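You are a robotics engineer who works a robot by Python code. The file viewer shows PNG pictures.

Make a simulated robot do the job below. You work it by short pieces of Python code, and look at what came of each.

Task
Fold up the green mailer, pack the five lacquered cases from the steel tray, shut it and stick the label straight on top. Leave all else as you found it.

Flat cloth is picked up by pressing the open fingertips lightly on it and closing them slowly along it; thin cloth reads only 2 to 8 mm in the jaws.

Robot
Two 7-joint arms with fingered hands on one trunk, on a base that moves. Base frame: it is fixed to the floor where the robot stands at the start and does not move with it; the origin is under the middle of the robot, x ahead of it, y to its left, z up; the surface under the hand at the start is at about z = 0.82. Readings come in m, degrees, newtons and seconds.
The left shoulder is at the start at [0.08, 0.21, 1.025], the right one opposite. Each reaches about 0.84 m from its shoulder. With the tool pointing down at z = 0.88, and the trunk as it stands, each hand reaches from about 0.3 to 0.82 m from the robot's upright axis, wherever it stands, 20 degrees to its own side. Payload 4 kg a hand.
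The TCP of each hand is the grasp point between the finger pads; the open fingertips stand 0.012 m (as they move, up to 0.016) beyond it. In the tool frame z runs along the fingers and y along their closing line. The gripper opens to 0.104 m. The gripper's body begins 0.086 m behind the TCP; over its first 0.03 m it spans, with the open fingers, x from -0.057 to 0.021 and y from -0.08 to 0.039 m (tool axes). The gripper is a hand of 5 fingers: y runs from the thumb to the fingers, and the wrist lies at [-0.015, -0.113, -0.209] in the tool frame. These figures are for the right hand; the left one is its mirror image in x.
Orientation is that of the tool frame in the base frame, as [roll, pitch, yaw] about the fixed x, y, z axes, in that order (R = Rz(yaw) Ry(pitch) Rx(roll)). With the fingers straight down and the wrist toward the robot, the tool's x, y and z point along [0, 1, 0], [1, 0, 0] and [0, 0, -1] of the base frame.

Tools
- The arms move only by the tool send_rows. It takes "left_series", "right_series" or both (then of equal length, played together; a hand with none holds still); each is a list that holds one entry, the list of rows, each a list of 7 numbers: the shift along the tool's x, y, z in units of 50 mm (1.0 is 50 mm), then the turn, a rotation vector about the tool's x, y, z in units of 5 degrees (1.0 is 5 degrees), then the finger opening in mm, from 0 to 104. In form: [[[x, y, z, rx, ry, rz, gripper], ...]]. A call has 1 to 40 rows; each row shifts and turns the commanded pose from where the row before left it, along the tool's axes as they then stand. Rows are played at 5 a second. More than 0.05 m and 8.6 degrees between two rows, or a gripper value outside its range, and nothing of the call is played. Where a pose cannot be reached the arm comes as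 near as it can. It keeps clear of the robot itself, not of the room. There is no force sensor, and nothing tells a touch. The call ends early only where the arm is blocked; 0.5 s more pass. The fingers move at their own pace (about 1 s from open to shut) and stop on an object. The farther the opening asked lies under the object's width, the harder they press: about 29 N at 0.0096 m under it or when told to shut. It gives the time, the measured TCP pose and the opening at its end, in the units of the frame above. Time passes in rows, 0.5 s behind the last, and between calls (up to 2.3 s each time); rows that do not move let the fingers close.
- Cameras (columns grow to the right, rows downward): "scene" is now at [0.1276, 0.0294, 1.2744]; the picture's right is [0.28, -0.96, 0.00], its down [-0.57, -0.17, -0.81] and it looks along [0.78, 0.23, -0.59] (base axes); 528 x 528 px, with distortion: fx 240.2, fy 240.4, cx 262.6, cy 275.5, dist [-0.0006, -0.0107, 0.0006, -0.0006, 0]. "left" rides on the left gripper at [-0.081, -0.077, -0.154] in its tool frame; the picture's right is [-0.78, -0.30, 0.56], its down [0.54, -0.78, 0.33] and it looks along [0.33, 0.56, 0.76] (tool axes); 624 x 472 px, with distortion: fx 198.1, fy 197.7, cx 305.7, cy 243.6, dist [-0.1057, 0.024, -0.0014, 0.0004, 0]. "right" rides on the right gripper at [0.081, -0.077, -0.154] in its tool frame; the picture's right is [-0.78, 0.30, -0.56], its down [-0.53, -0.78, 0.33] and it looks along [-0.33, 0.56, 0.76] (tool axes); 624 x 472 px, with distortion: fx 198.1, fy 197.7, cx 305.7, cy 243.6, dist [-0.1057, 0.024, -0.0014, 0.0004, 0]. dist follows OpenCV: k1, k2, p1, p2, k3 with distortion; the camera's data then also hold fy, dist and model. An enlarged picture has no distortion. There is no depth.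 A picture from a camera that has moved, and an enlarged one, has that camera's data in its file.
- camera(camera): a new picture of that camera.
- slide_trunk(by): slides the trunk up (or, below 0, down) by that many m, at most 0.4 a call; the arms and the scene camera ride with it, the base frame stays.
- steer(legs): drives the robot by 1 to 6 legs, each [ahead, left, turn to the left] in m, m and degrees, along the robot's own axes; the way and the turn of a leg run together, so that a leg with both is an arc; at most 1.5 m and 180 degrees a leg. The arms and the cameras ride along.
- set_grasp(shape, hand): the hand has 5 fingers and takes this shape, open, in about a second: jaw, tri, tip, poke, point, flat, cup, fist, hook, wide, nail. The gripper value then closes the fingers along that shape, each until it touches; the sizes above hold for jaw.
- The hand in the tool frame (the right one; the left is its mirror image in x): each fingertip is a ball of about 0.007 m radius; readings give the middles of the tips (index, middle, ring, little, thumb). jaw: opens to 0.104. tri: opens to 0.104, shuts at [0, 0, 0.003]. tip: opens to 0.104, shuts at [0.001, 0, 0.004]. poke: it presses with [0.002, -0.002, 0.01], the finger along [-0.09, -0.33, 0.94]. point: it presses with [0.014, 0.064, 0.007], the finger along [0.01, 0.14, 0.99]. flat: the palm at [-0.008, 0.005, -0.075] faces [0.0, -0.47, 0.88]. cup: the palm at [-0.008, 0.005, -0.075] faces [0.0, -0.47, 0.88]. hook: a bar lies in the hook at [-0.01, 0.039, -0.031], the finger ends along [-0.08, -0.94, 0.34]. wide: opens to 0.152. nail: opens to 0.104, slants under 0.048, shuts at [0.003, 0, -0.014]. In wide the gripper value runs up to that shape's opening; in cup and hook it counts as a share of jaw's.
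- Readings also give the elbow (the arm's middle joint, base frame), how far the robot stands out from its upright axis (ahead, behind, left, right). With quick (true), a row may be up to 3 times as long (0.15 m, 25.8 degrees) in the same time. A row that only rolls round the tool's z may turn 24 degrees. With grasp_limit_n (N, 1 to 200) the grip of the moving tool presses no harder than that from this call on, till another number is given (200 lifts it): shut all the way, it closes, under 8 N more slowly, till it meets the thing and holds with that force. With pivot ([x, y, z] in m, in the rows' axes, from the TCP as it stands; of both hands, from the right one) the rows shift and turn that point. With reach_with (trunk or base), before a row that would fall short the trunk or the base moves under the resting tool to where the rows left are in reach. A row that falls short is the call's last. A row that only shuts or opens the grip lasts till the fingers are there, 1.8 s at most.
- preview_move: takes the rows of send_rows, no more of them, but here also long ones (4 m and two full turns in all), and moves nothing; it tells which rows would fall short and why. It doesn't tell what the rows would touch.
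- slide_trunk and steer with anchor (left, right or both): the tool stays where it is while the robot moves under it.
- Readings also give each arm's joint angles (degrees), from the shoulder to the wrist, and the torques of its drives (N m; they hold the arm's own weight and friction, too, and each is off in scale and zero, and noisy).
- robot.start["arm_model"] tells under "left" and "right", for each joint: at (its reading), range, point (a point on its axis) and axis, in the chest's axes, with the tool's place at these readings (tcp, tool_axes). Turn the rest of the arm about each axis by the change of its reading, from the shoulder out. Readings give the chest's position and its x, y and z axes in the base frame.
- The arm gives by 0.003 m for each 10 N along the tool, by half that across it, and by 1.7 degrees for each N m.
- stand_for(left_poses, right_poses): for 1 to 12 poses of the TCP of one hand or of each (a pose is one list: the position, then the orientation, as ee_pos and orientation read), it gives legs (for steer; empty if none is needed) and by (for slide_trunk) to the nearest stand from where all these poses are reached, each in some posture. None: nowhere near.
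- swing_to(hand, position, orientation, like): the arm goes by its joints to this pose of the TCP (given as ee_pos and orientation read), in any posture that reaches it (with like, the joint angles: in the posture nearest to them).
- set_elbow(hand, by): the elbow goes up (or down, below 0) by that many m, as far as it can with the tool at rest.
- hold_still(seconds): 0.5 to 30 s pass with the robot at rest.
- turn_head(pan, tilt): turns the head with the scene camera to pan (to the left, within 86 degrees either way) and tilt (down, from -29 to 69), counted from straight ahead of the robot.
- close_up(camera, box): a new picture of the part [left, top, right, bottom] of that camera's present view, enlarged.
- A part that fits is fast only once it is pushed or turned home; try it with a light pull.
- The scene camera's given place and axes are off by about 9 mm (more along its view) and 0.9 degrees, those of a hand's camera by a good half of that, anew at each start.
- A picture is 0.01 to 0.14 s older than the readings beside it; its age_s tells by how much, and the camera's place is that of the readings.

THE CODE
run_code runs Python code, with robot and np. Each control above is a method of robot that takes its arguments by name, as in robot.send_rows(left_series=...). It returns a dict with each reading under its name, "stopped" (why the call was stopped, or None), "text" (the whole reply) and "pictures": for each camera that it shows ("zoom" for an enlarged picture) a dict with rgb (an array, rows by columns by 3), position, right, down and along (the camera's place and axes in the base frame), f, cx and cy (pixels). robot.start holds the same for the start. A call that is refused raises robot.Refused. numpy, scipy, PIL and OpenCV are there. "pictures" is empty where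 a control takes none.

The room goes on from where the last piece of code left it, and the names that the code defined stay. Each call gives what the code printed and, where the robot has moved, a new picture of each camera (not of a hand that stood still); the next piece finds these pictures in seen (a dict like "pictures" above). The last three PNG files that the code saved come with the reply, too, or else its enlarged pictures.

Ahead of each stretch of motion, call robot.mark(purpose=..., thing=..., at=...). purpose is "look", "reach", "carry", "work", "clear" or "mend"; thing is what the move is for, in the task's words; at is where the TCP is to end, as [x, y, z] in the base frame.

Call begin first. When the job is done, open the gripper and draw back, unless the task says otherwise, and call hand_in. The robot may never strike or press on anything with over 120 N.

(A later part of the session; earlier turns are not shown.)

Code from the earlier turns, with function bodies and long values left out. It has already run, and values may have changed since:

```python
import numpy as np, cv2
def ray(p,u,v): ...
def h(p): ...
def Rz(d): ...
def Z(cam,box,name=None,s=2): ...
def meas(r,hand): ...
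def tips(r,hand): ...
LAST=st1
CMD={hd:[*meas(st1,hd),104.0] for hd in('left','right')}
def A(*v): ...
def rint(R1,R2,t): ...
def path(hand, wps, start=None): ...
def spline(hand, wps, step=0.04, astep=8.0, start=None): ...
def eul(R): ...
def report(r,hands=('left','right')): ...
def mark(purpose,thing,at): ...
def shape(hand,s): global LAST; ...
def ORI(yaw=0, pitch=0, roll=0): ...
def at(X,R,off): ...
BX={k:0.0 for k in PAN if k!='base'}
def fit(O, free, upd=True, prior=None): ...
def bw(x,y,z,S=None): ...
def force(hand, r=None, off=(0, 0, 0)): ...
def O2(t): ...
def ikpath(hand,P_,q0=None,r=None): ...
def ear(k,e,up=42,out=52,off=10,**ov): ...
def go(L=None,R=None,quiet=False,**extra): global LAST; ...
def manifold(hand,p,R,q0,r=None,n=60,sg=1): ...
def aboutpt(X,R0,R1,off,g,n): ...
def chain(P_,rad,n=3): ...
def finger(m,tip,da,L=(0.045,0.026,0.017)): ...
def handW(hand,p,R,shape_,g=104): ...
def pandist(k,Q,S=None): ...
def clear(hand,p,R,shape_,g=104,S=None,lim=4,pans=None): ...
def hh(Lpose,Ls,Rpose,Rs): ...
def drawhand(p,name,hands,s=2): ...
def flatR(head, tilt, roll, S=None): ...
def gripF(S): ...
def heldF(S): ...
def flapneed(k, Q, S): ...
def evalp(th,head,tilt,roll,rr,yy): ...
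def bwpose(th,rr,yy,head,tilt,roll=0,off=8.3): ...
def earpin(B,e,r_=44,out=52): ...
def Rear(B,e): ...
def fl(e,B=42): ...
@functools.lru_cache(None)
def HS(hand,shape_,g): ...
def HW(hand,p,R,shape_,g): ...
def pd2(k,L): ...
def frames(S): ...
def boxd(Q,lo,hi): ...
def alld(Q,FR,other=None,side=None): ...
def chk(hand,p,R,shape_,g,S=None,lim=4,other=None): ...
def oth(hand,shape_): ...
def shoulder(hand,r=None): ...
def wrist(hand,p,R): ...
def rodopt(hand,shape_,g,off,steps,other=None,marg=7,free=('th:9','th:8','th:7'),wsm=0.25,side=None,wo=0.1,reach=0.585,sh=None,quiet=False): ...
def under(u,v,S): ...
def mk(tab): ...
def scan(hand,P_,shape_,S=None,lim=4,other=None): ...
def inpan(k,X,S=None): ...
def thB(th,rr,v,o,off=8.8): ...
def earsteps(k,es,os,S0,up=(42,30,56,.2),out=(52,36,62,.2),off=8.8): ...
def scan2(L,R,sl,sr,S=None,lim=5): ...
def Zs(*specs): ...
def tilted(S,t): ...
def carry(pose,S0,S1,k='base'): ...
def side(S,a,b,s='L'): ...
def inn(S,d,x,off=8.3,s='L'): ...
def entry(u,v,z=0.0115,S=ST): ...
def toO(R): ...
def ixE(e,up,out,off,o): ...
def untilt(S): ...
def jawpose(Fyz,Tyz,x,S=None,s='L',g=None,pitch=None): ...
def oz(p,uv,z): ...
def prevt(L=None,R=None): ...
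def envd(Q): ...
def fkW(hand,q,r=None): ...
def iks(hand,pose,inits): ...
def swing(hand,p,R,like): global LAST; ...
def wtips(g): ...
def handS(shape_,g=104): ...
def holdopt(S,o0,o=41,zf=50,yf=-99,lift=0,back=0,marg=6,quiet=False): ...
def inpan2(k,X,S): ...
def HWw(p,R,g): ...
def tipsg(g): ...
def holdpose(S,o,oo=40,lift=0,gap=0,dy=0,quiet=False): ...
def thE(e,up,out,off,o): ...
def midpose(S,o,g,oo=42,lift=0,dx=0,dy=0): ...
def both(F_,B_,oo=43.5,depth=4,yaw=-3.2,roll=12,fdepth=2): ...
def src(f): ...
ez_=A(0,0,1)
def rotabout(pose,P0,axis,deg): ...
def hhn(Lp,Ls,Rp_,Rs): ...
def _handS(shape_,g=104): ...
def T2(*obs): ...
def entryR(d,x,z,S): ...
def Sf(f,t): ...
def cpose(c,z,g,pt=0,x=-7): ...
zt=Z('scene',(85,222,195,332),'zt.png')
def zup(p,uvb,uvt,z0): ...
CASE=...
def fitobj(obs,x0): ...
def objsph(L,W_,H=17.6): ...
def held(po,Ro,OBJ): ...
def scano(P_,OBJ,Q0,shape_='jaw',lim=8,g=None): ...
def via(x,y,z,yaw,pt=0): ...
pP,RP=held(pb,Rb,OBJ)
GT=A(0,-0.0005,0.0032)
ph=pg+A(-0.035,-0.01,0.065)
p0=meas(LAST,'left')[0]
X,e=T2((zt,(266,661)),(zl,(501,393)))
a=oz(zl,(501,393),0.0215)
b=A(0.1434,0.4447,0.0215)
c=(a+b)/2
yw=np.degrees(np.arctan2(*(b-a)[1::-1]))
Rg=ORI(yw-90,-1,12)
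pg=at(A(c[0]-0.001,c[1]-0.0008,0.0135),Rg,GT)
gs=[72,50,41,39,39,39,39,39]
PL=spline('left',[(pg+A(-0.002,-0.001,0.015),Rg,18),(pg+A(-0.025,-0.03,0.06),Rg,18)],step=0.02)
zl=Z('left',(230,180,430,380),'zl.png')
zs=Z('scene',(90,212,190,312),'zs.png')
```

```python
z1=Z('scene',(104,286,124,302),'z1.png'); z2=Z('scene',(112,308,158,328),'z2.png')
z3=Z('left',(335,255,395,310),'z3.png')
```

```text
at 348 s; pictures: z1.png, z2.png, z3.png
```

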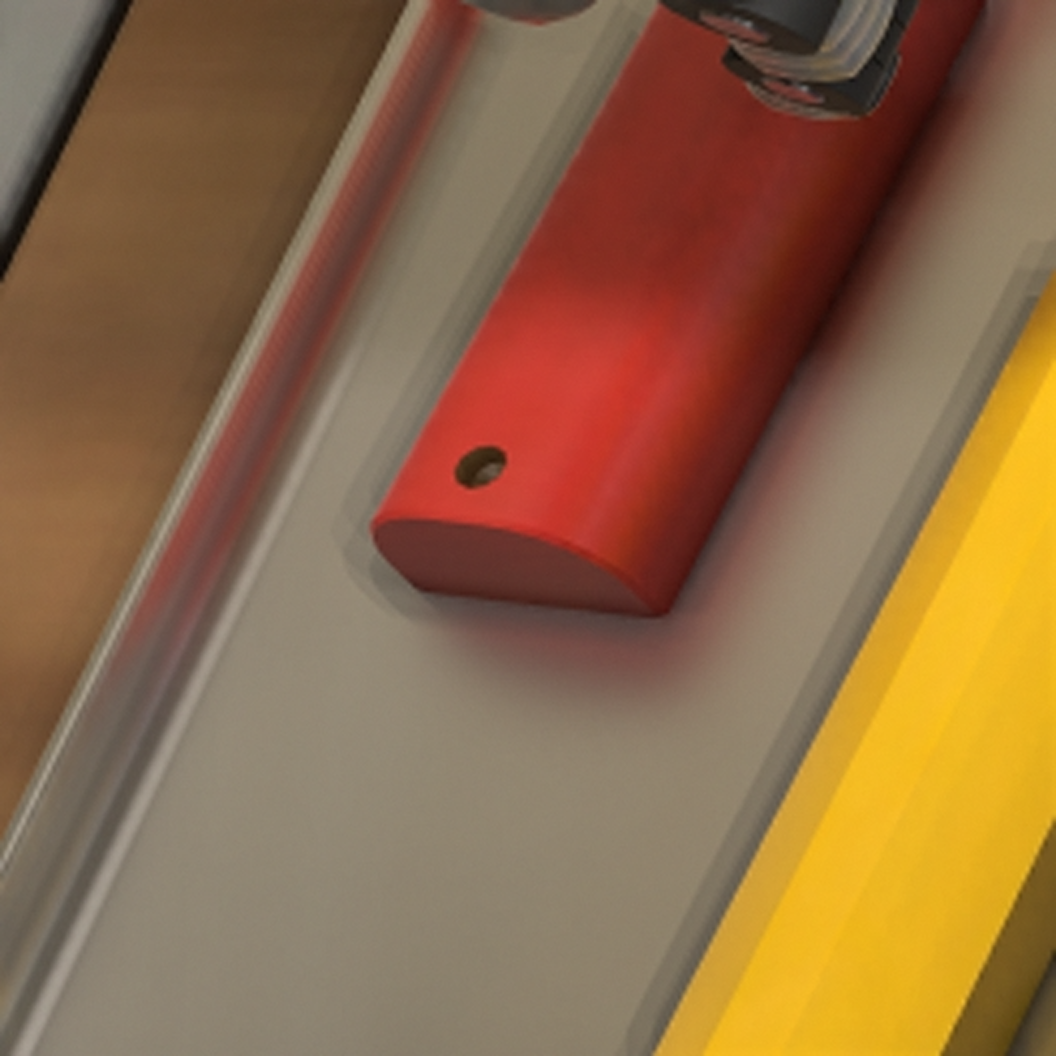

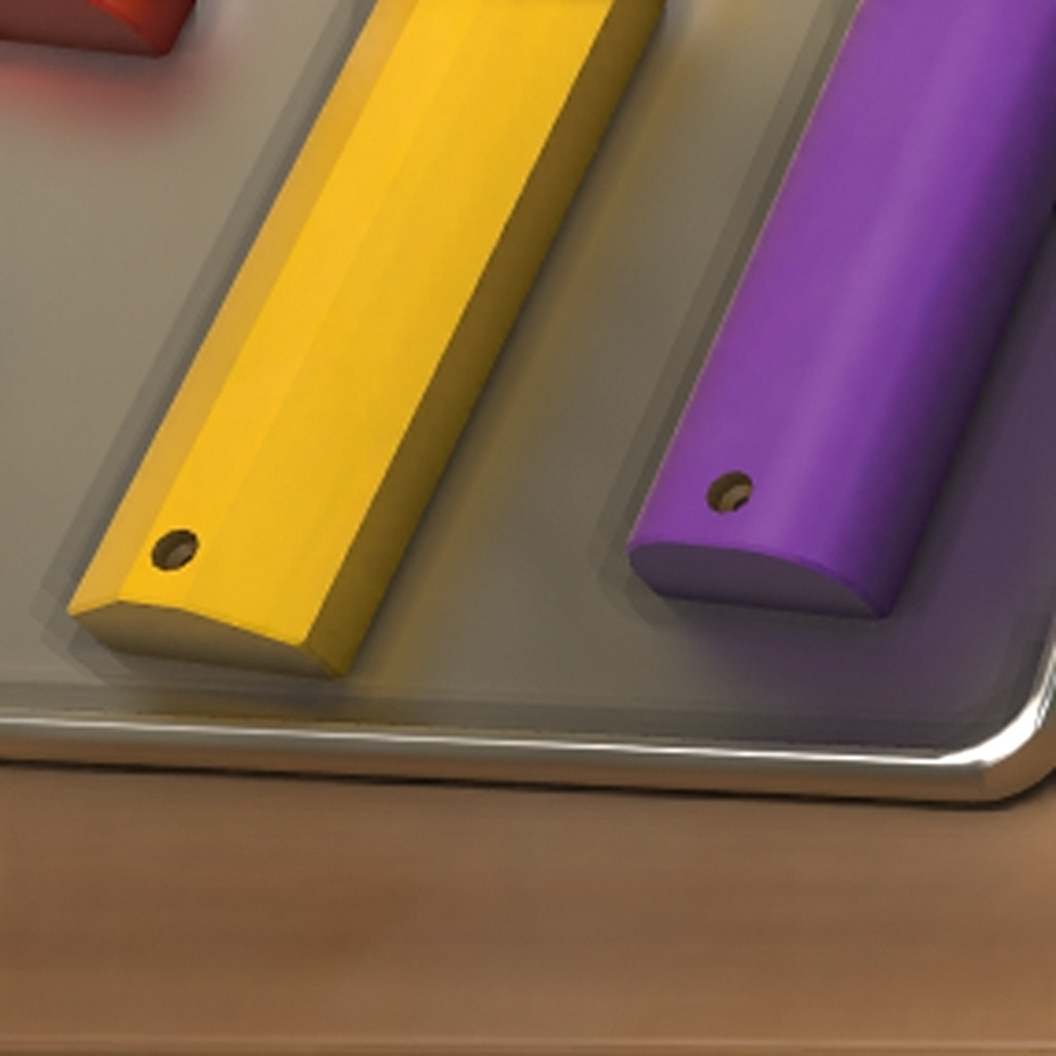

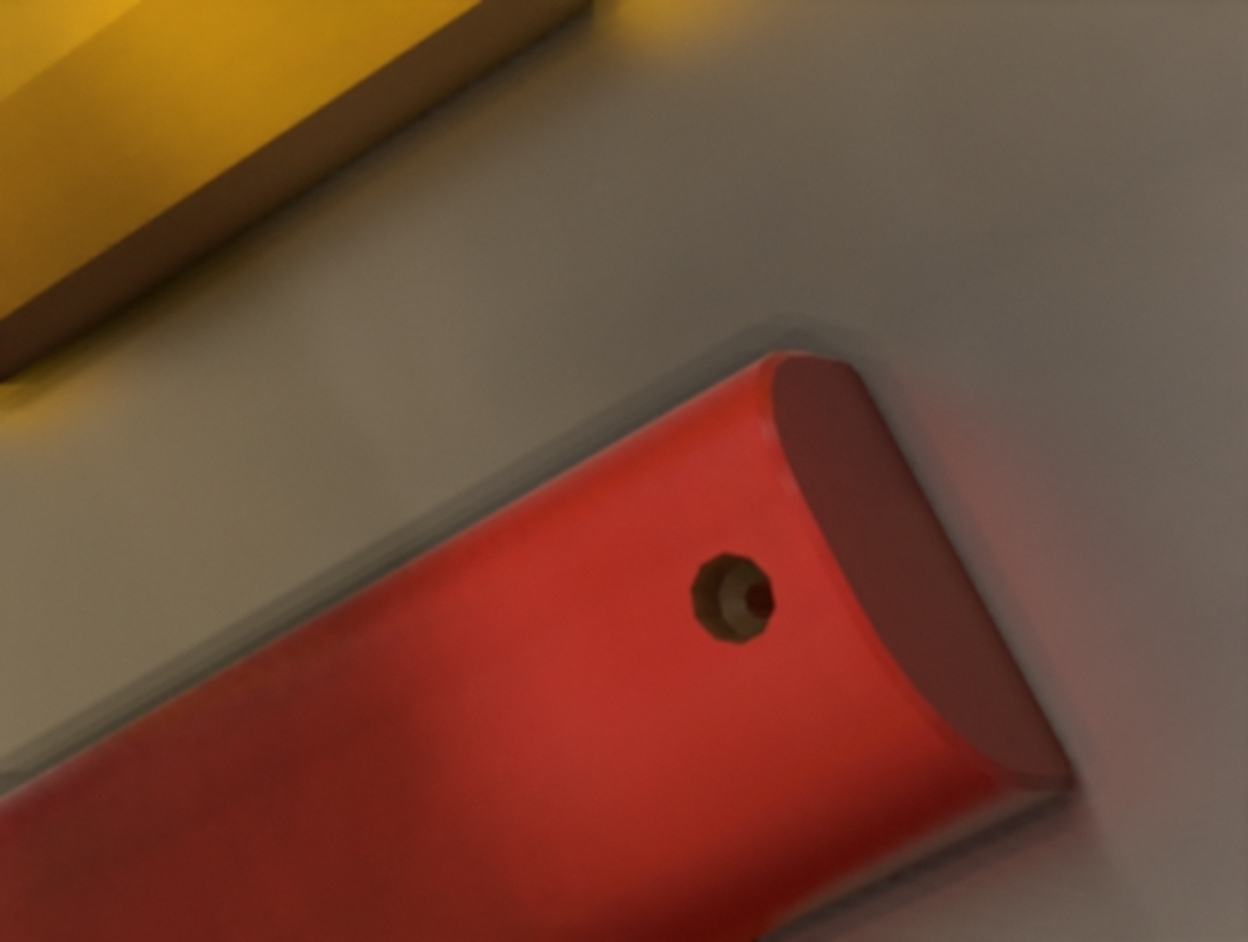

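```python
def profile(p,b0,b1,pts,z0=0.0035):
    B0=oz(p,b0,z0); B1=oz(p,b1,z0); e=(B1-B0); L=np.linalg.norm(e); e/=L; n=np.cross(e,ez_); out=[]
    for u in pts:
        o,d=ray(p,*h(u)); X=o+d*((B0-o)@n)/(d@n); out.append((round((X-B0)@e*1000,1),round((X[2]-z0)*1000,1)))
    print('width',round(L*1000,1),B0.round(4),B1.round(4),out)
profile(z3,(850,362),(1073,780),[(820,358),(795,355),(778,365),(772,390),(780,450),(830,565),(900,672),(970,745),(1015,772),(1045,777)])
profile(z1,(422,590),(660,616),[(395,565),(373,537),(380,522),(420,518),(500,528),(570,548),(620,577),(645,600)])
profile(z2,(110,651),(342,679),[(72,614),(120,600),(185,607),(303,645)])
profile(z2,(660,595),(885,619),[(632,565),(638,546),(670,541),(750,546),(820,566),(860,592)])
print(oz(zl,(798,499),0.021),oz(zl,(476,672),0.021))
```

```text
width 28.8 [0.0175 0.4414 0.0035] [0.0217 0.47   0.0035] [(np.float64(0.1), np.float64(4.6)), (np.float64(0.3), np.float64(8.3)), (np.float64(1.3), np.float64(11.8)), (np.float64(3.3), np.float64(14.6)), (np.float64(7.7), np.float64(18.0)), (np.float64(15.4), np.float64(19.3)), (np.float64(22.1), np.float64(17.1)), (np.float64(26.6), np.float64(12.6)), (np.float64(28.3), np.float64(8.1)), (np.float64(28.6), np.float64(4.0))]
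width 27.9 [0.0227 0.4694 0.0035] [0.0191 0.4418 0.0035] [(np.float64(-0.1), np.float64(5.7)), (np.float64(0.8), np.float64(12.2)), (np.float64(3.7), np.float64(16.1)), (np.float64(9.5), np.float64(18.2)), (np.float64(18.5), np.float64(17.9)), (np.float64(24.9), np.float64(14.8)), (np.float64(27.7), np.float64(8.9)), (np.float64(28.0), np.float64(3.7))]
width 29.4 [-0.0639  0.422   0.0035] [-0.0679  0.3928  0.0035] [(np.float64(1.1), np.float64(11.5)), (np.float64(10.6), np.float64(18.4)), (np.float64(18.8), np.float64(18.7)), (np.float64(29.5), np.float64(10.4))]
width 28.5 [-0.0574  0.3573  0.0035] [-0.0609  0.329   0.0035] [(np.float64(0.3), np.float64(9.1)), (np.float64(3.7), np.float64(15.5)), (np.float64(8.8), np.float64(18.2)), (np.float64(19.2), np.float64(19.4)), (np.float64(26.3), np.float64(15.3)), (np.float64(28.5), np.float64(8.2))]
[0.0268 0.454  0.021 ] [0.1431 0.4382 0.021 ]
at 348 s; pictures: none, as the robot has not moved
```

```python
Rg=ORI(-97.7,2,16); pg=at(A(0.084,0.4468,0.0088),Rg,GT); print(np.linalg.norm(wrist('left',pg,Rg)-shoulder('left')))
PL=spline('left',[(pg+A(-0.008,-0.006,0.042),Rg,42),(pg+A(-0.001,0,0.02),Rg,42),(pg+A(0,0,0.006),Rg,42)],step=0.013)
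PL=[(w[0],w[1],42) for w in PL]+[(pg,Rg,42),(pg,Rg,42)]
print(len(PL),prevt(L=PL))
mark('mend','red lacquered case',pg)
go(L=PL); print(force('left'),tips(LAST,'left')[[0,1,4]].round(4))
```

```text
0.5876405842987553
8 every row is in reach
left p [0.0841 0.4476 0.0174] err mm [1.1 1.1 5.5] rot [-0.5 -0.   0.2] gap 0.0431 q [  48.   66.  -66.   18.  100.  -90. -139.] tq [-0.43, 10.96, -0.73, -0.21, -0.55, 0.4, -0.11]
[  0.4  -0.6 -11.5] [[0.074  0.4201 0.0128]
 [0.0901 0.419  0.0167]
 [0.0901 0.4764 0.014 ]]
at 350 s; pictures: scene, left
```

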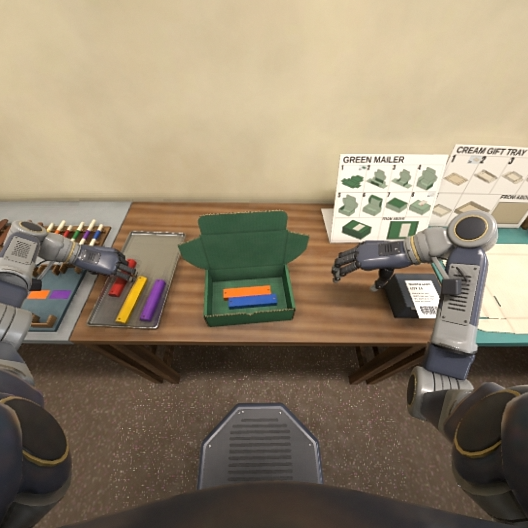

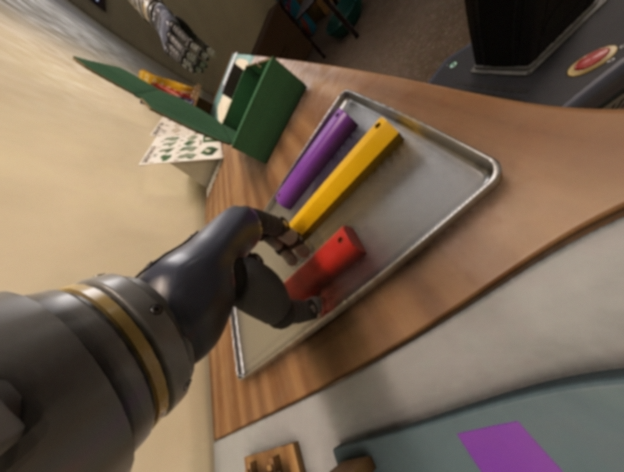

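```python
Rg2=ORI(-97.7,3,15.5); pg2=at(A(0.084,0.4462,0.0095),Rg2,GT)
PL=[(pg2,Rg2,34),(pg2,Rg2,27),(pg2,Rg2,18),(pg2,Rg2,18),(pg2,Rg2,18)]
print(prevt(L=PL))
go(L=PL); print(force('left'),tips(LAST,'left')[[0,1,4]].round(4))
if LAST['left_finger_gap']>0.0245:
    PL=spline('left',[(pg2+A(-0.002,-0.001,0.018),Rg2,18),(pg2+A(-0.015,-0.015,0.05),Rg2,18)],step=0.013)
    mark('carry','red lacquered case',bw(0.005,-0.03,0.03))
    go(L=PL)
zl=Z('left',(230,180,430,380),'zl.png'); zs=Z('scene',(90,212,190,312),'zs.png')
```

```text
every row is in reach
left p [0.083  0.4445 0.0157] err mm [-0.1 -1.5  3.1] rot [-0.7 -0.5 -0.3] gap 0.0283 q [  46.   66.  -66.   14.  100.  -91. -142.] tq [0.9, 12.76, -0.76, -0.17, -0.66, 1.09, -0.11]
[  1.9   2.5 -10.3] [[0.0735 0.4229 0.0109]
 [0.0895 0.4232 0.0162]
 [0.0844 0.4594 0.0129]]
left p [0.0678 0.4309 0.0637] err mm [-0.4 -0.1  1.1] rot [-0.3 -0.2 -0.1] gap 0.0182 q [  57.   65.  -69.   39.  100.  -92. -127.] tq [0.06, 14.9, 2.58, 1.27, 0.76, -0.49, -0.06]
at 353 s; pictures: scene, left, zl.png, zs.png
```

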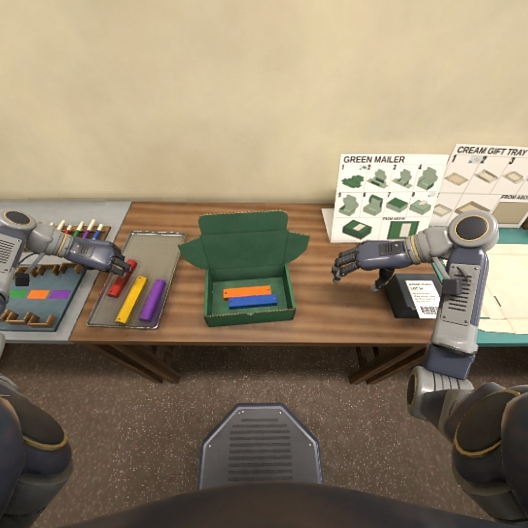

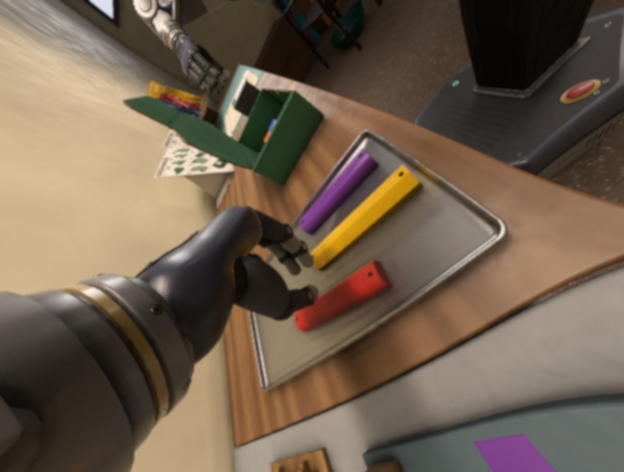

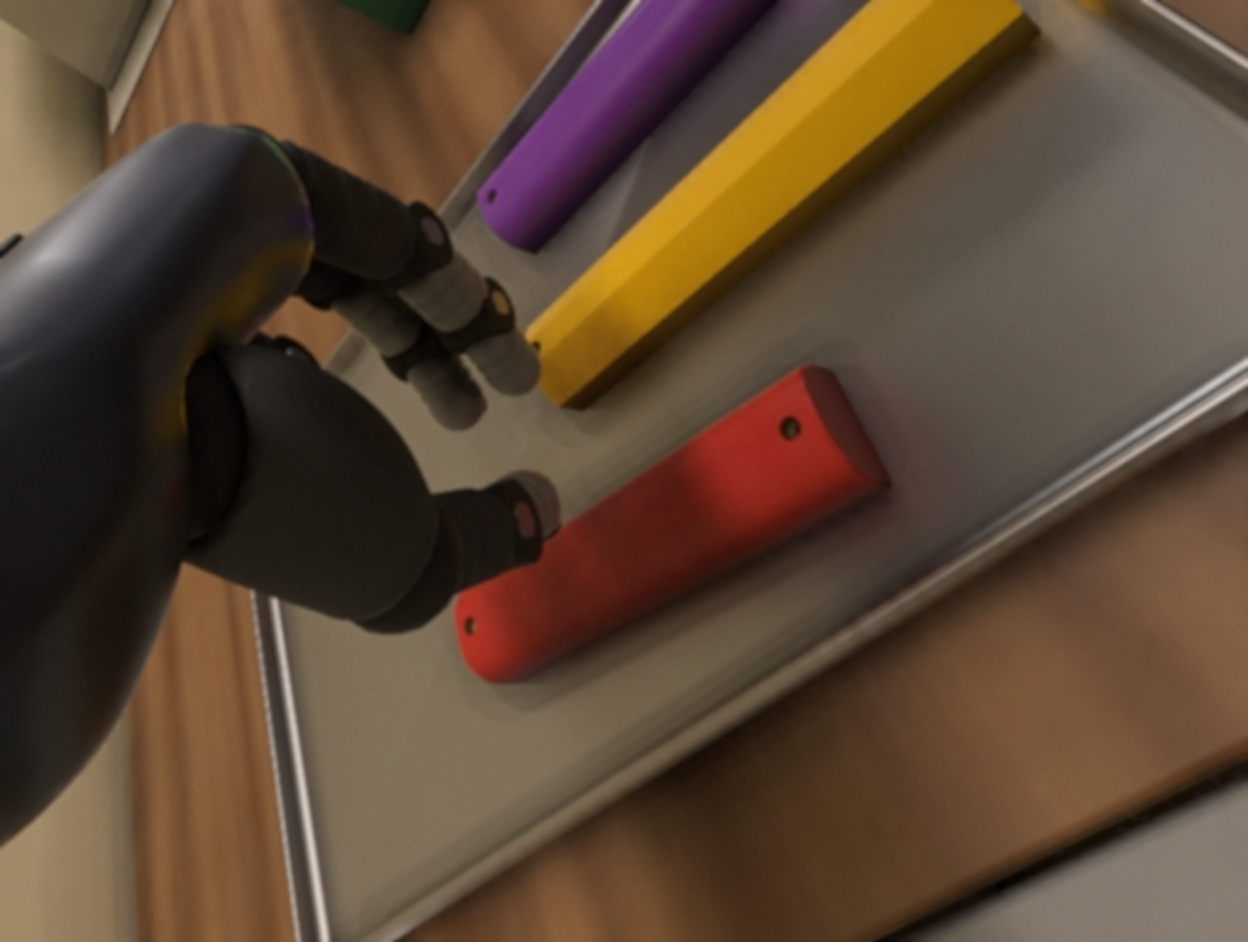

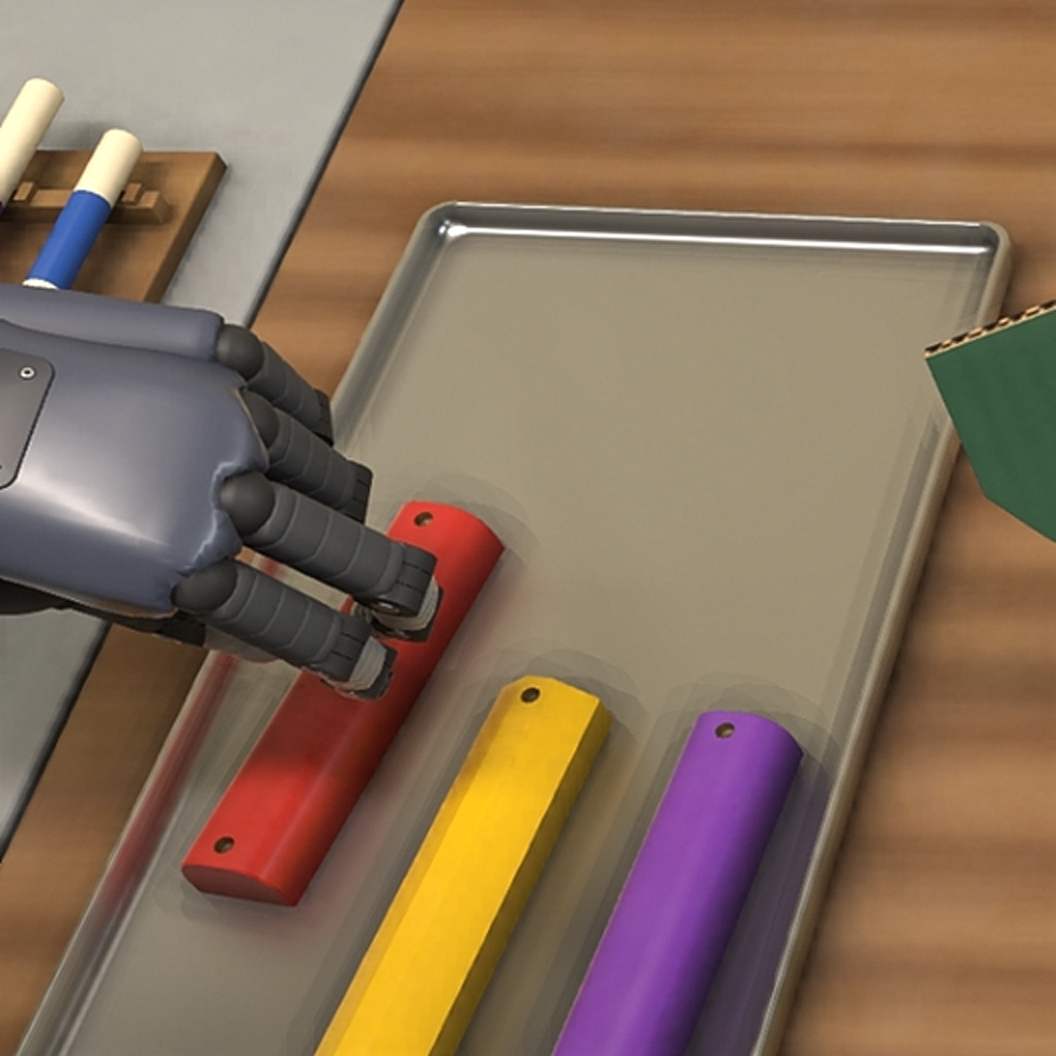

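```python
a=oz(zl,(790,428),0.0225); b=oz(zl,(470,625),0.0225); print(a,b)
mark('mend','red lacquered case',CMD['left'][0])
LAST=robot.steer(legs=[[0.05,0.05,0]],anchor='both'); print(LAST['stopped'],LAST['robot x, y, heading']); report(LAST); print(shoulder('left'),shoulder('right'))
zl=Z('left',(230,180,430,380),'zl.png'); zs=Z('scene',(90,212,350,372),'zs.png')
```

```text
[0.0244 0.4574 0.0225] [0.1385 0.4354 0.0225]
None [0.4449, 0.4733, -21.5]
left p [0.0679 0.4318 0.0628] err mm [-0.2  0.8  0.2] rot [-0.3 -0.2 -0.1] gap 0.0195 q [  70.   57.  -73.   64.   96.  -90. -115.] tq [-0.24, 11.88, 3.05, 1.79, 0.75, -0.17, -0.05]
right p [-0.0309 -0.21    0.1496] err mm [-0.9 -0.  -0.4] rot [-0.   0.   0.2] gap 0.0809 q [  69.   32.  -41.  100.   76. -115.  -68.] tq [0.22, 10.36, 3.92, 3.86, 0.85, 0.36, -0.05]
[-0.3238  0.282   0.4253] [-0.3261 -0.138   0.4246]
at 355 s; pictures: scene, zl.png, zs.png
```

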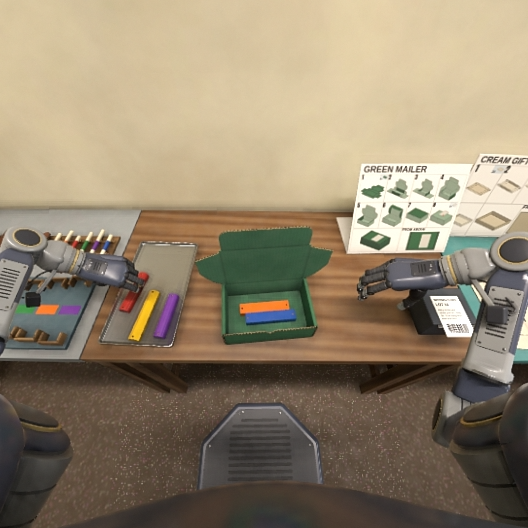

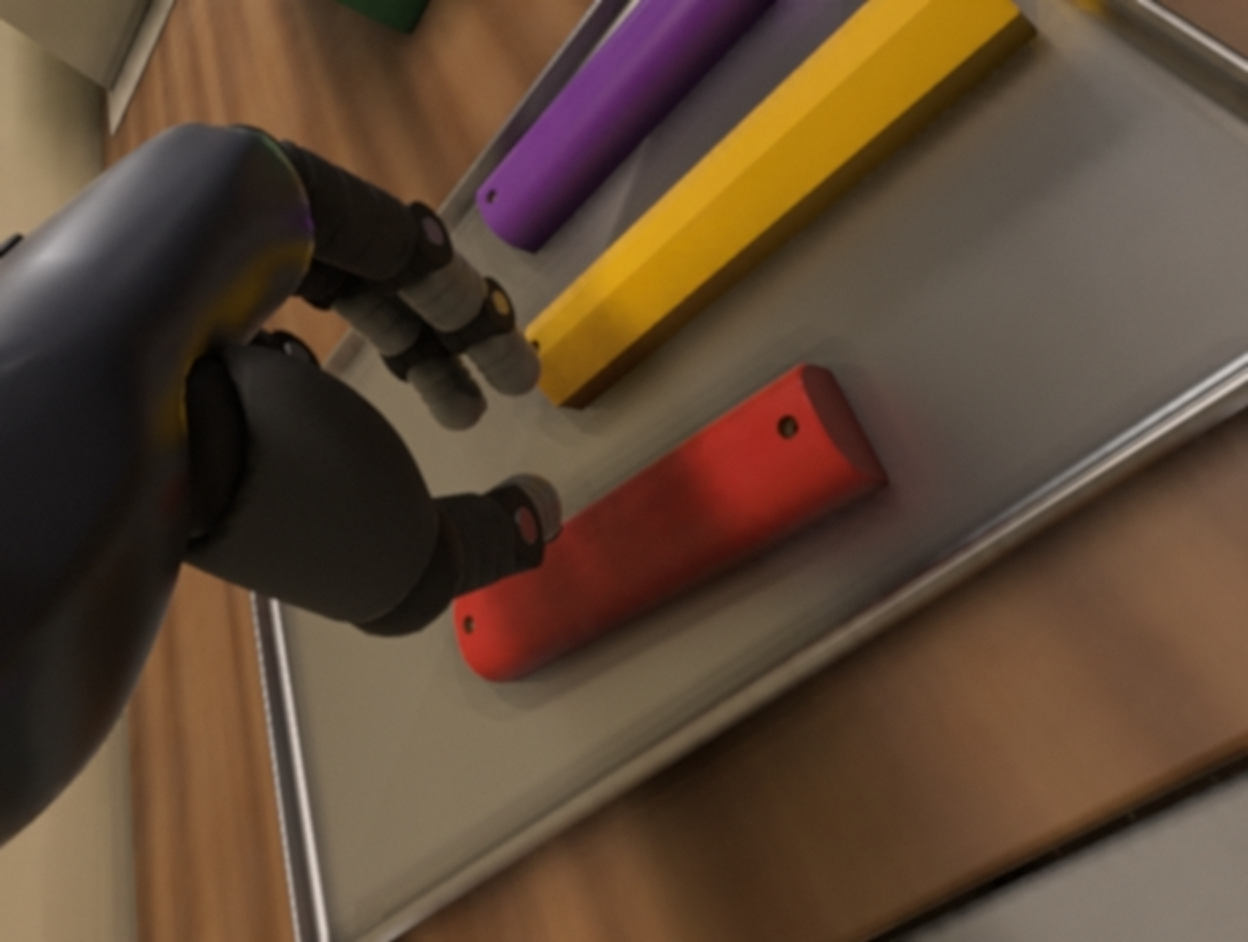

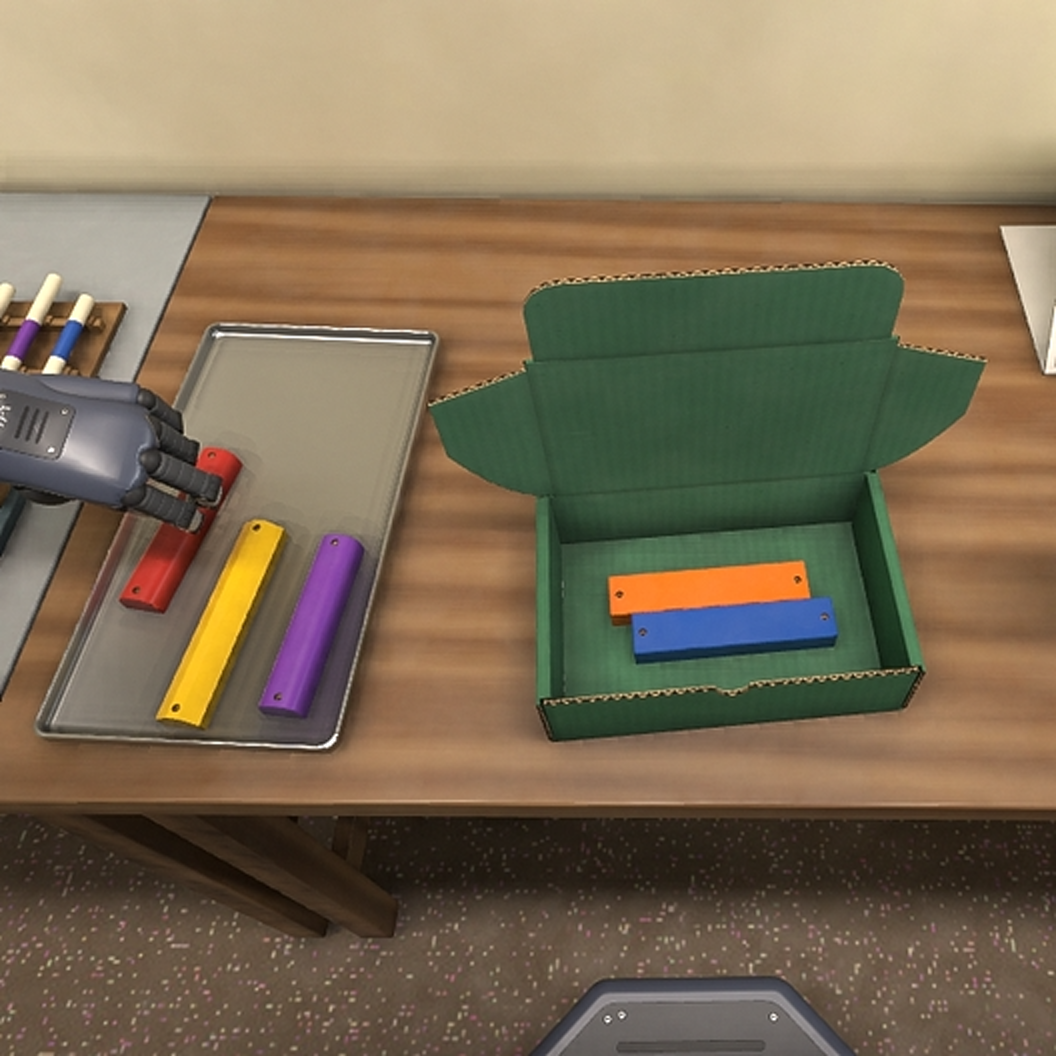

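```python
Rg=ORI(-100.9,3,0); pg=at(A(0.0815,0.4464,0.0068),Rg,GT); print(np.linalg.norm(wrist('left',pg,Rg)-shoulder('left')))
PL=spline('left',[(pg+A(-0.004,-0.004,0.04),rint(CMD['left'][1],Rg,0.8),40),(pg+A(0,0,0.022),Rg,40),(pg+A(0,0,0.007),Rg,40)],step=0.013,astep=5)
PL=[(w[0],w[1],39) for w in PL]+[(pg,Rg,39),(pg,Rg,32),(pg,Rg,25),(pg,Rg,15),(pg,Rg,15)]
print(len(PL),prevt(L=PL))
mark('mend','red lacquered case',pg)
go(L=PL,grasp_limit_n=15); print(force('left'),tips(LAST,'left')[[0,1,4]].round(4))
zl=Z('left',(260,210,400,350),'zl.png')
```

```text
0.5672051968541674
11 every row is in reach
left p [0.0832 0.4487 0.0152] err mm [1.7 2.7 5.2] rot [ 0.3 -0.3 -0.3] gap 0.0291 q [  50.   63.  -73.   33.   96.  -96. -121.] tq [-1.03, 8.15, -0.09, 0.38, 0.16, 0.09, -0.17]
[ -0.9  -4.5 -12.8] [[0.0714 0.4302 0.0122]
 [0.0881 0.4277 0.0134]
 [0.0857 0.4677 0.0123]]
at 358 s; pictures: scene, left, zl.png
```

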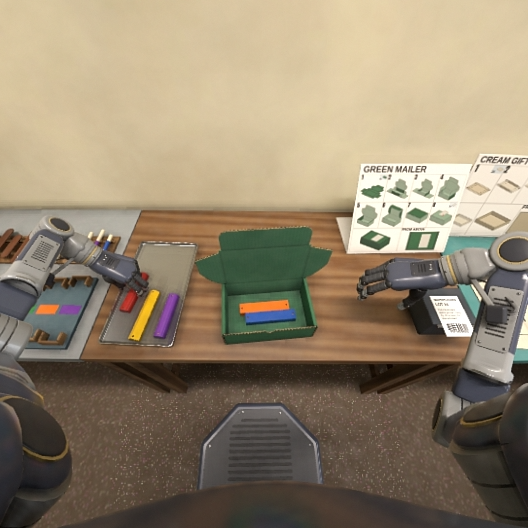

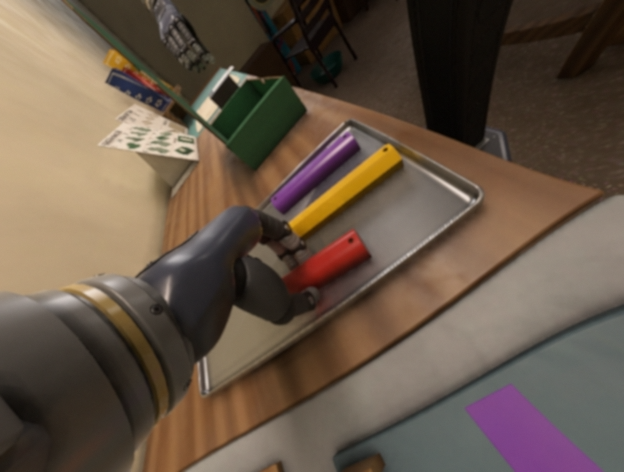

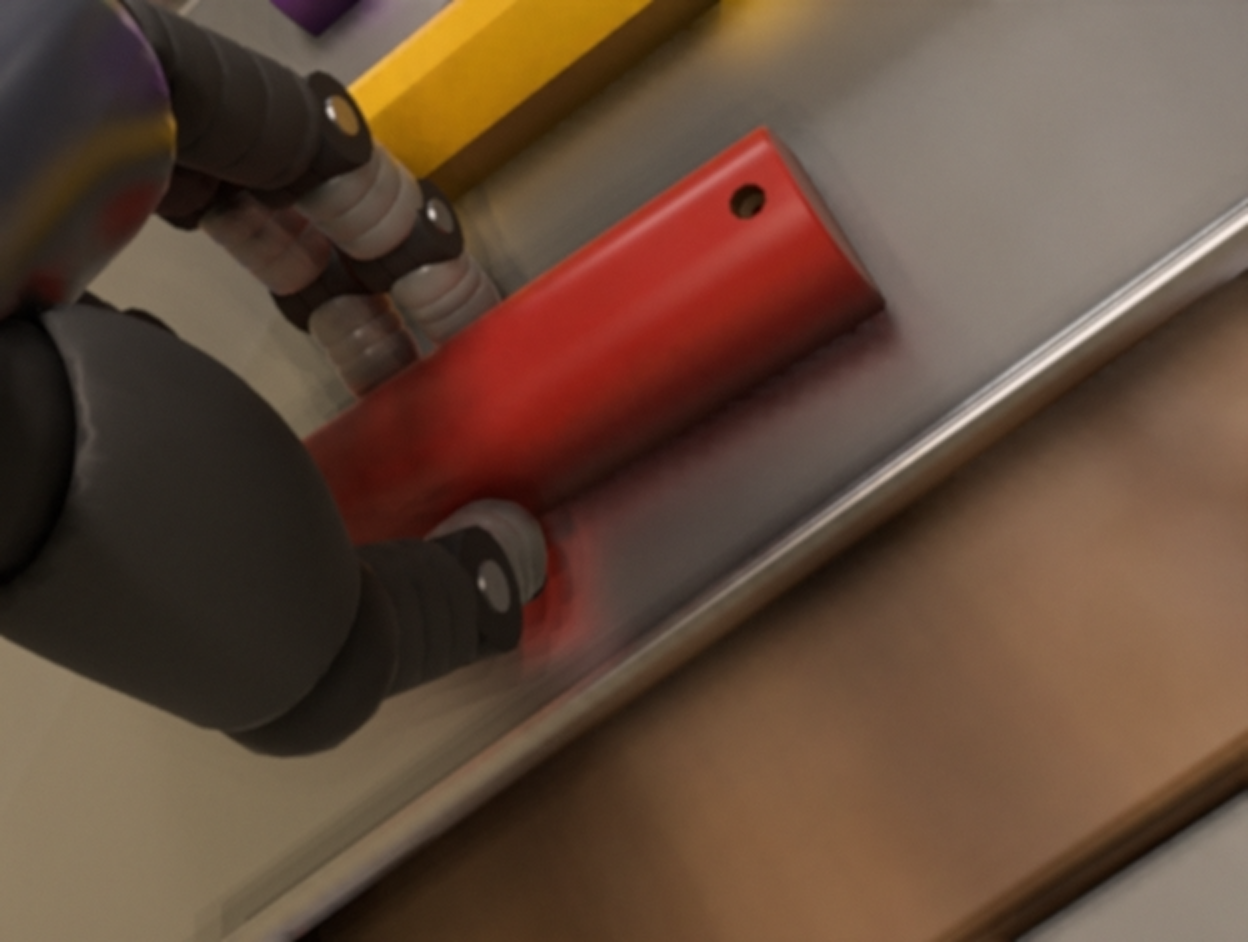

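```python
pm=meas(LAST,'left')[0]
PL=path('left',[(pm+A(0,0,0.001),Rg,15,None,2),(pm+A(0,0,0.008),Rg,15,None,2),(pm+A(0,0,0.032),Rg,15,None,3)])
mark('carry','red lacquered case',bw(0.005,-0.03,0.03))
go(L=PL); print(force('left'),LAST['left_fingertips'])
zl=Z('left',(240,200,400,340),'zl.png'); zs=Z('scene',(100,250,170,320),'zs.png')
```

```text
left p [0.0832 0.449  0.0476] err mm [0.  0.2 0.4] rot [-0.4 -0.1 -0.3] gap 0.0281 q [  52.   65.  -73.   38.   98.  -99. -117.] tq [-0.2, 15.33, 2.36, 0.84, 0.66, -0.71, -0.05]
[-1.1 -0.3  1. ] [[-0.0079, 0.0203, 0.0039], [0.0089, 0.0196, 0.0028], [0.0251, -0.005, -0.0647], [0.037, -0.005, -0.0708], [-0.0012, -0.0192, 0.002]]
at 360 s; pictures: scene, left, zl.png, zs.png
```

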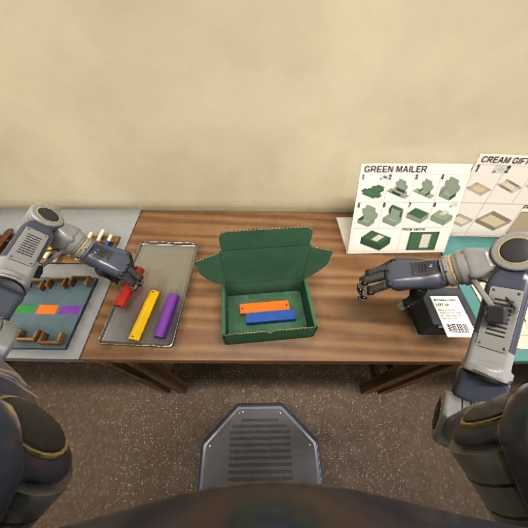

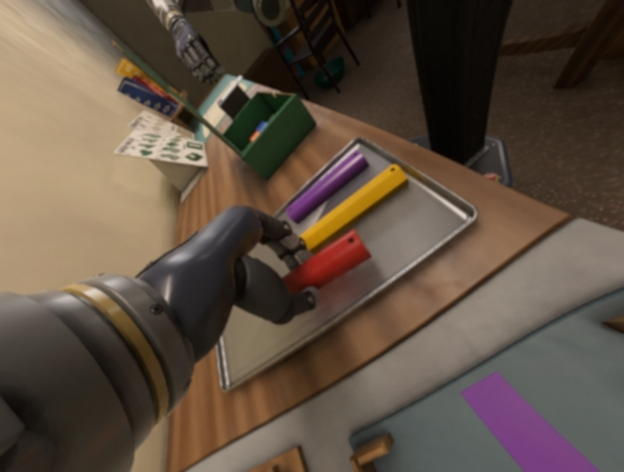

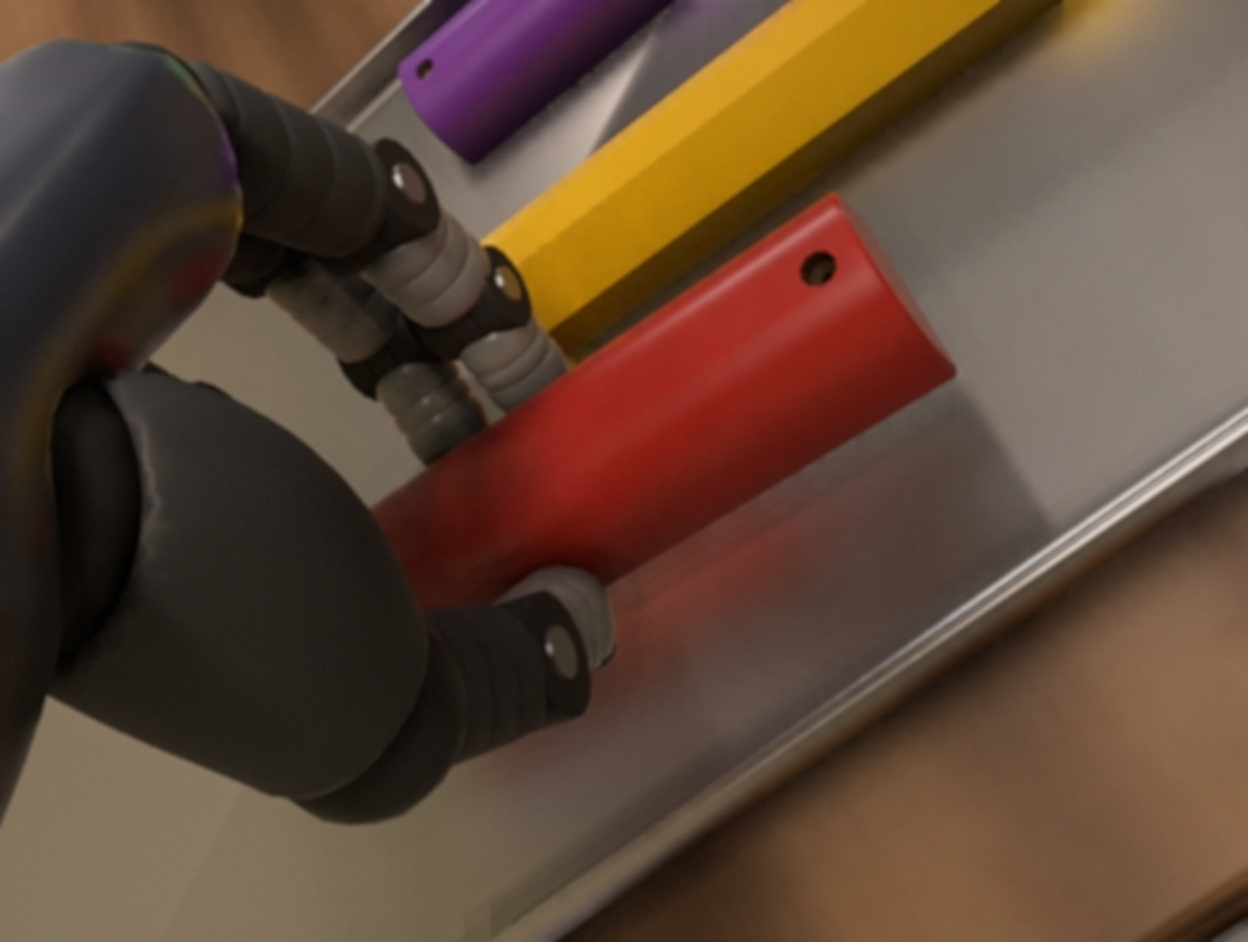

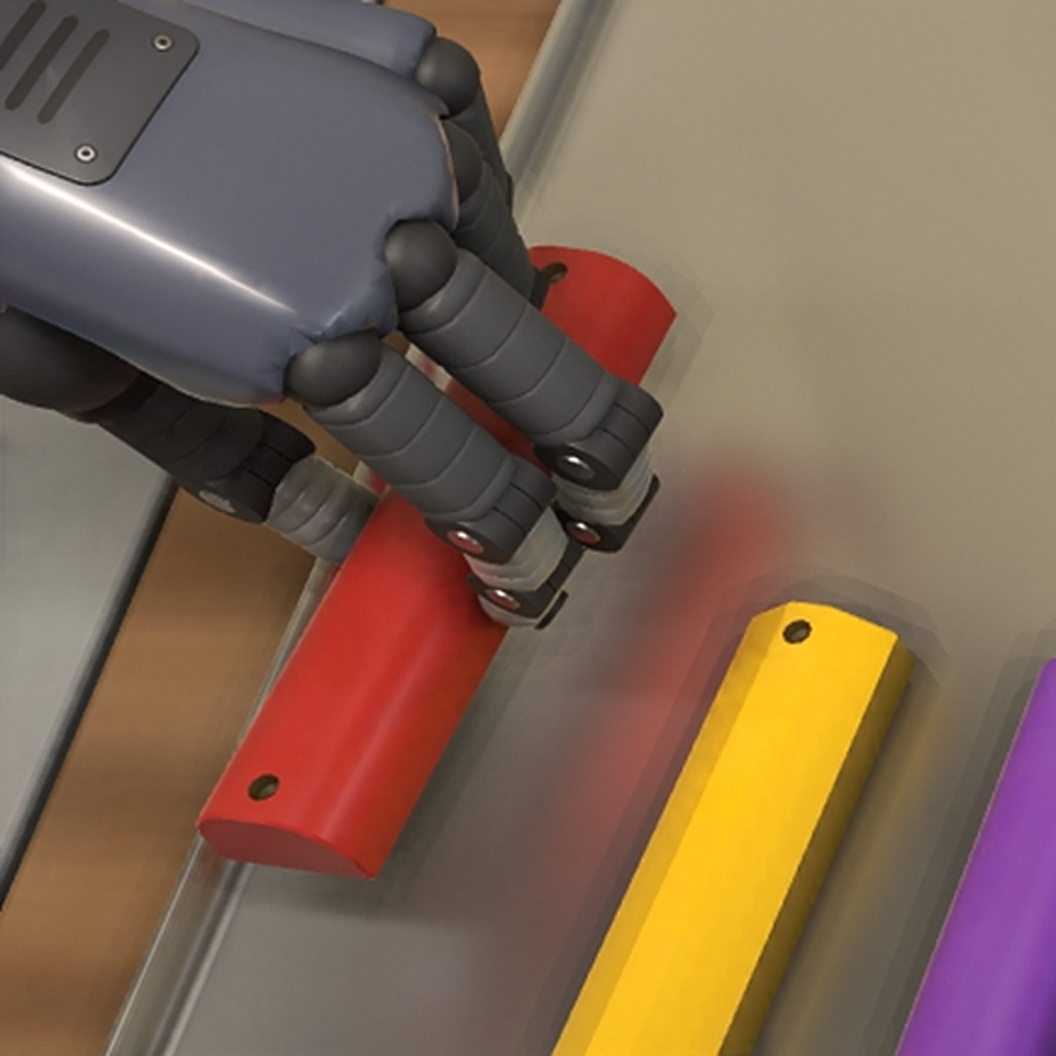

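```python
obs=[(zs,(263,787),(-58,0,19)),(zs,(553,272),(58,0,19)),(zs,(375,878),(-65,-14.3,0)),(zs,(676,314),(65,-14.3,0)),(zs,(228,858),(-65,14.3,0)),(zl,(818,268),(-58,0,19)),(zl,(955,376),(-65,14.3,0)),(zl,(612,585),(0,14.3,0),(10,14.3,0))]
po,Ro=fitobj(obs,[0.082,0.448,0.036,0,0,-10])
pm,Rm=meas(LAST,'left'); OBJ=(Rm.T@(po-pm),Rm.T@Ro); print(OBJ[0],[(Ro.T@(t-po)*1000).round(1) for t in tips(LAST,'left')[[0,1,4]]])
z9=Z('scene',(205,270,325,350),'zs.png')
```

```text
[0.0828 0.4485 0.0341] [ -1.5  -0.  -10. ] res [0.6 0.9 1.1 0.6 0.7 2.  1.1 0.8]
[-0.0003 -0.0003  0.0135] [array([ -8.1, -20.1,  10.2]), array([  8.7, -19.7,  11.4]), array([-0.5, 19.3, 10.8])]
at 360 s; pictures: zs.png
```

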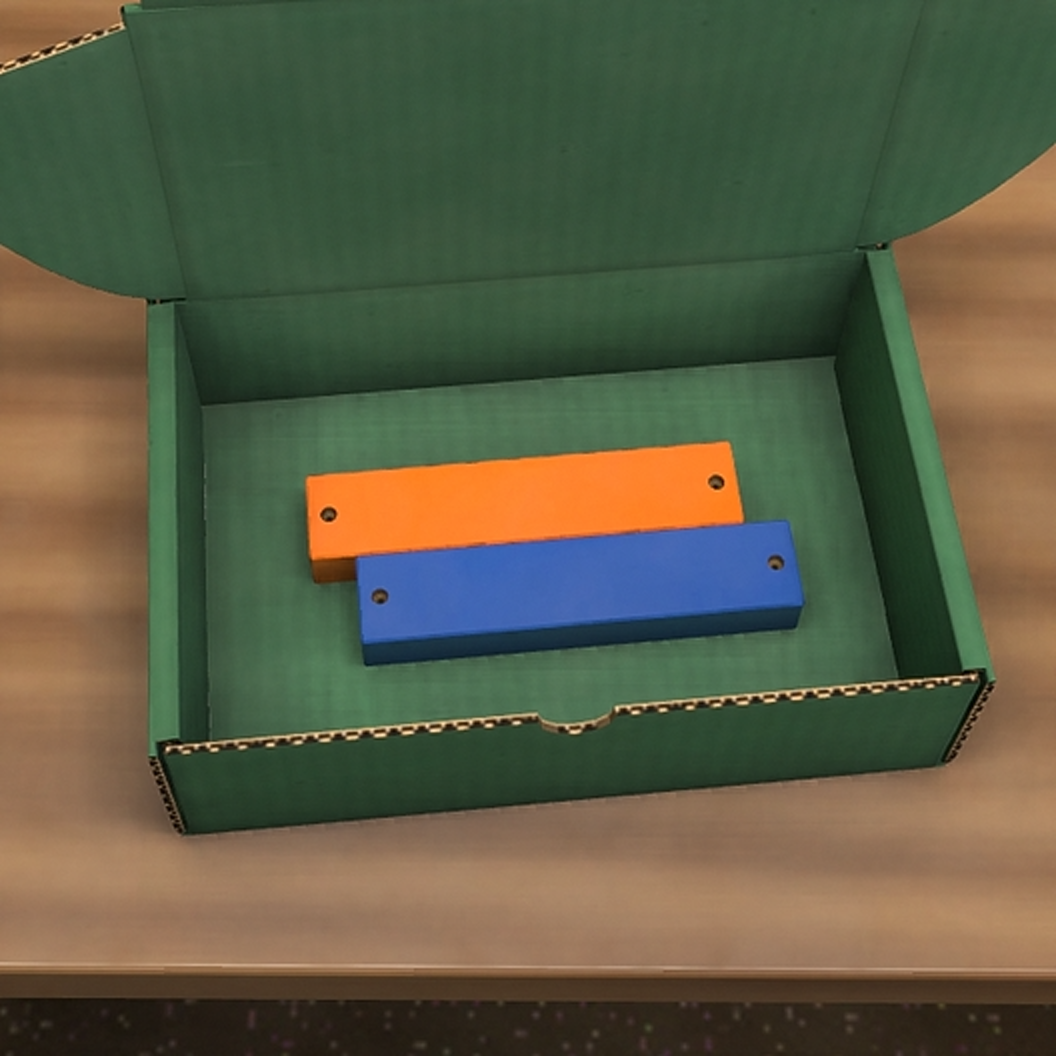

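```python
O=[(z9,(186,833),'base',(-74.7,117.7)),(z9,(946,764),'base',(-74.7,-117.7)),(z9,(166,749),'F',(-143,115)),(z9,(980,677),'F',(-143,-115)),(z9,(539,717),'F',(-143,10.5)),(z9,(613,711),'F',(-143,-10.5)),(z9,(203,406),'base',(73.5,110.4,1.25)),(z9,(835,356),'base',(73.5,-110.4,1.25)),(z9,(186,298),'B',(144.5,107.5,1.25)),(z9,(857,249),'B',(144.5,-107.5,1.25)),(z9,(124,7),'lid',(289.5,107.5))]
fit(O,['x','y','yaw','F','B','lid'])
Qc=objsph(130,28.6,19); Qc[:,2]+=0.0095
def placeplan(bx,by,z,yawrel,g,first):
    yw=BX['yaw']+yawrel
    def v(X,ya): return (*held(X,Rz(ya),OBJ),g)
    W_=[v(X,ya) for X,ya in first]+[v(bw(bx-0.004,by+0.012,0.093),yw),v(bw(bx,by,0.072),yw),v(bw(bx,by,z+0.012),yw)]
    P_=spline('left',W_,step=0.03,astep=6)
    return P_+path('left',[(*v(bw(bx,by,z),yw),0.006)],start=P_[-1])
PL=placeplan(0.003,-0.034,0.0205,0,15,[(A(0.04,0.41,0.075),-8),(A(-0.012,0.30,0.098),-3),(bw(-0.014,0.10,0.1),3)])
scano(PL,OBJ,Qc,g=28,lim=7); print(len(PL),prevt(L=PL))
```

```text
{'x': 6.0, 'y': 52.8, 'yaw': 4.5, 'F': 90.9, 'B': 90.2, 'lid': 1.2} res mm [0.6 0.5 0.2 0.3 0.6 0.7 1.  0.  0.3 0.1 0.2]
15 [0.008 0.028 0.104] obj: lid 4 | hand: 
16 [0.012 0.019 0.076] obj: F 7 B 1 lid 1 | hand: palm:8-lid 5 wrist:2-tuck -2
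17 [0.012 0.019 0.046] obj: F 7 B 1 | hand: palm:8-lid 6 wrist:2-tuck -1
18 [0.012 0.019 0.04 ] obj: B 1 | hand: palm:8-lid 6 wrist:2-tuck -0
19 [0.012 0.019 0.034] obj: B 1 | hand: wrist:2-lid 6 wrist:2-tuck -0
20 every row is in reach
at 360 s; pictures: scene
```

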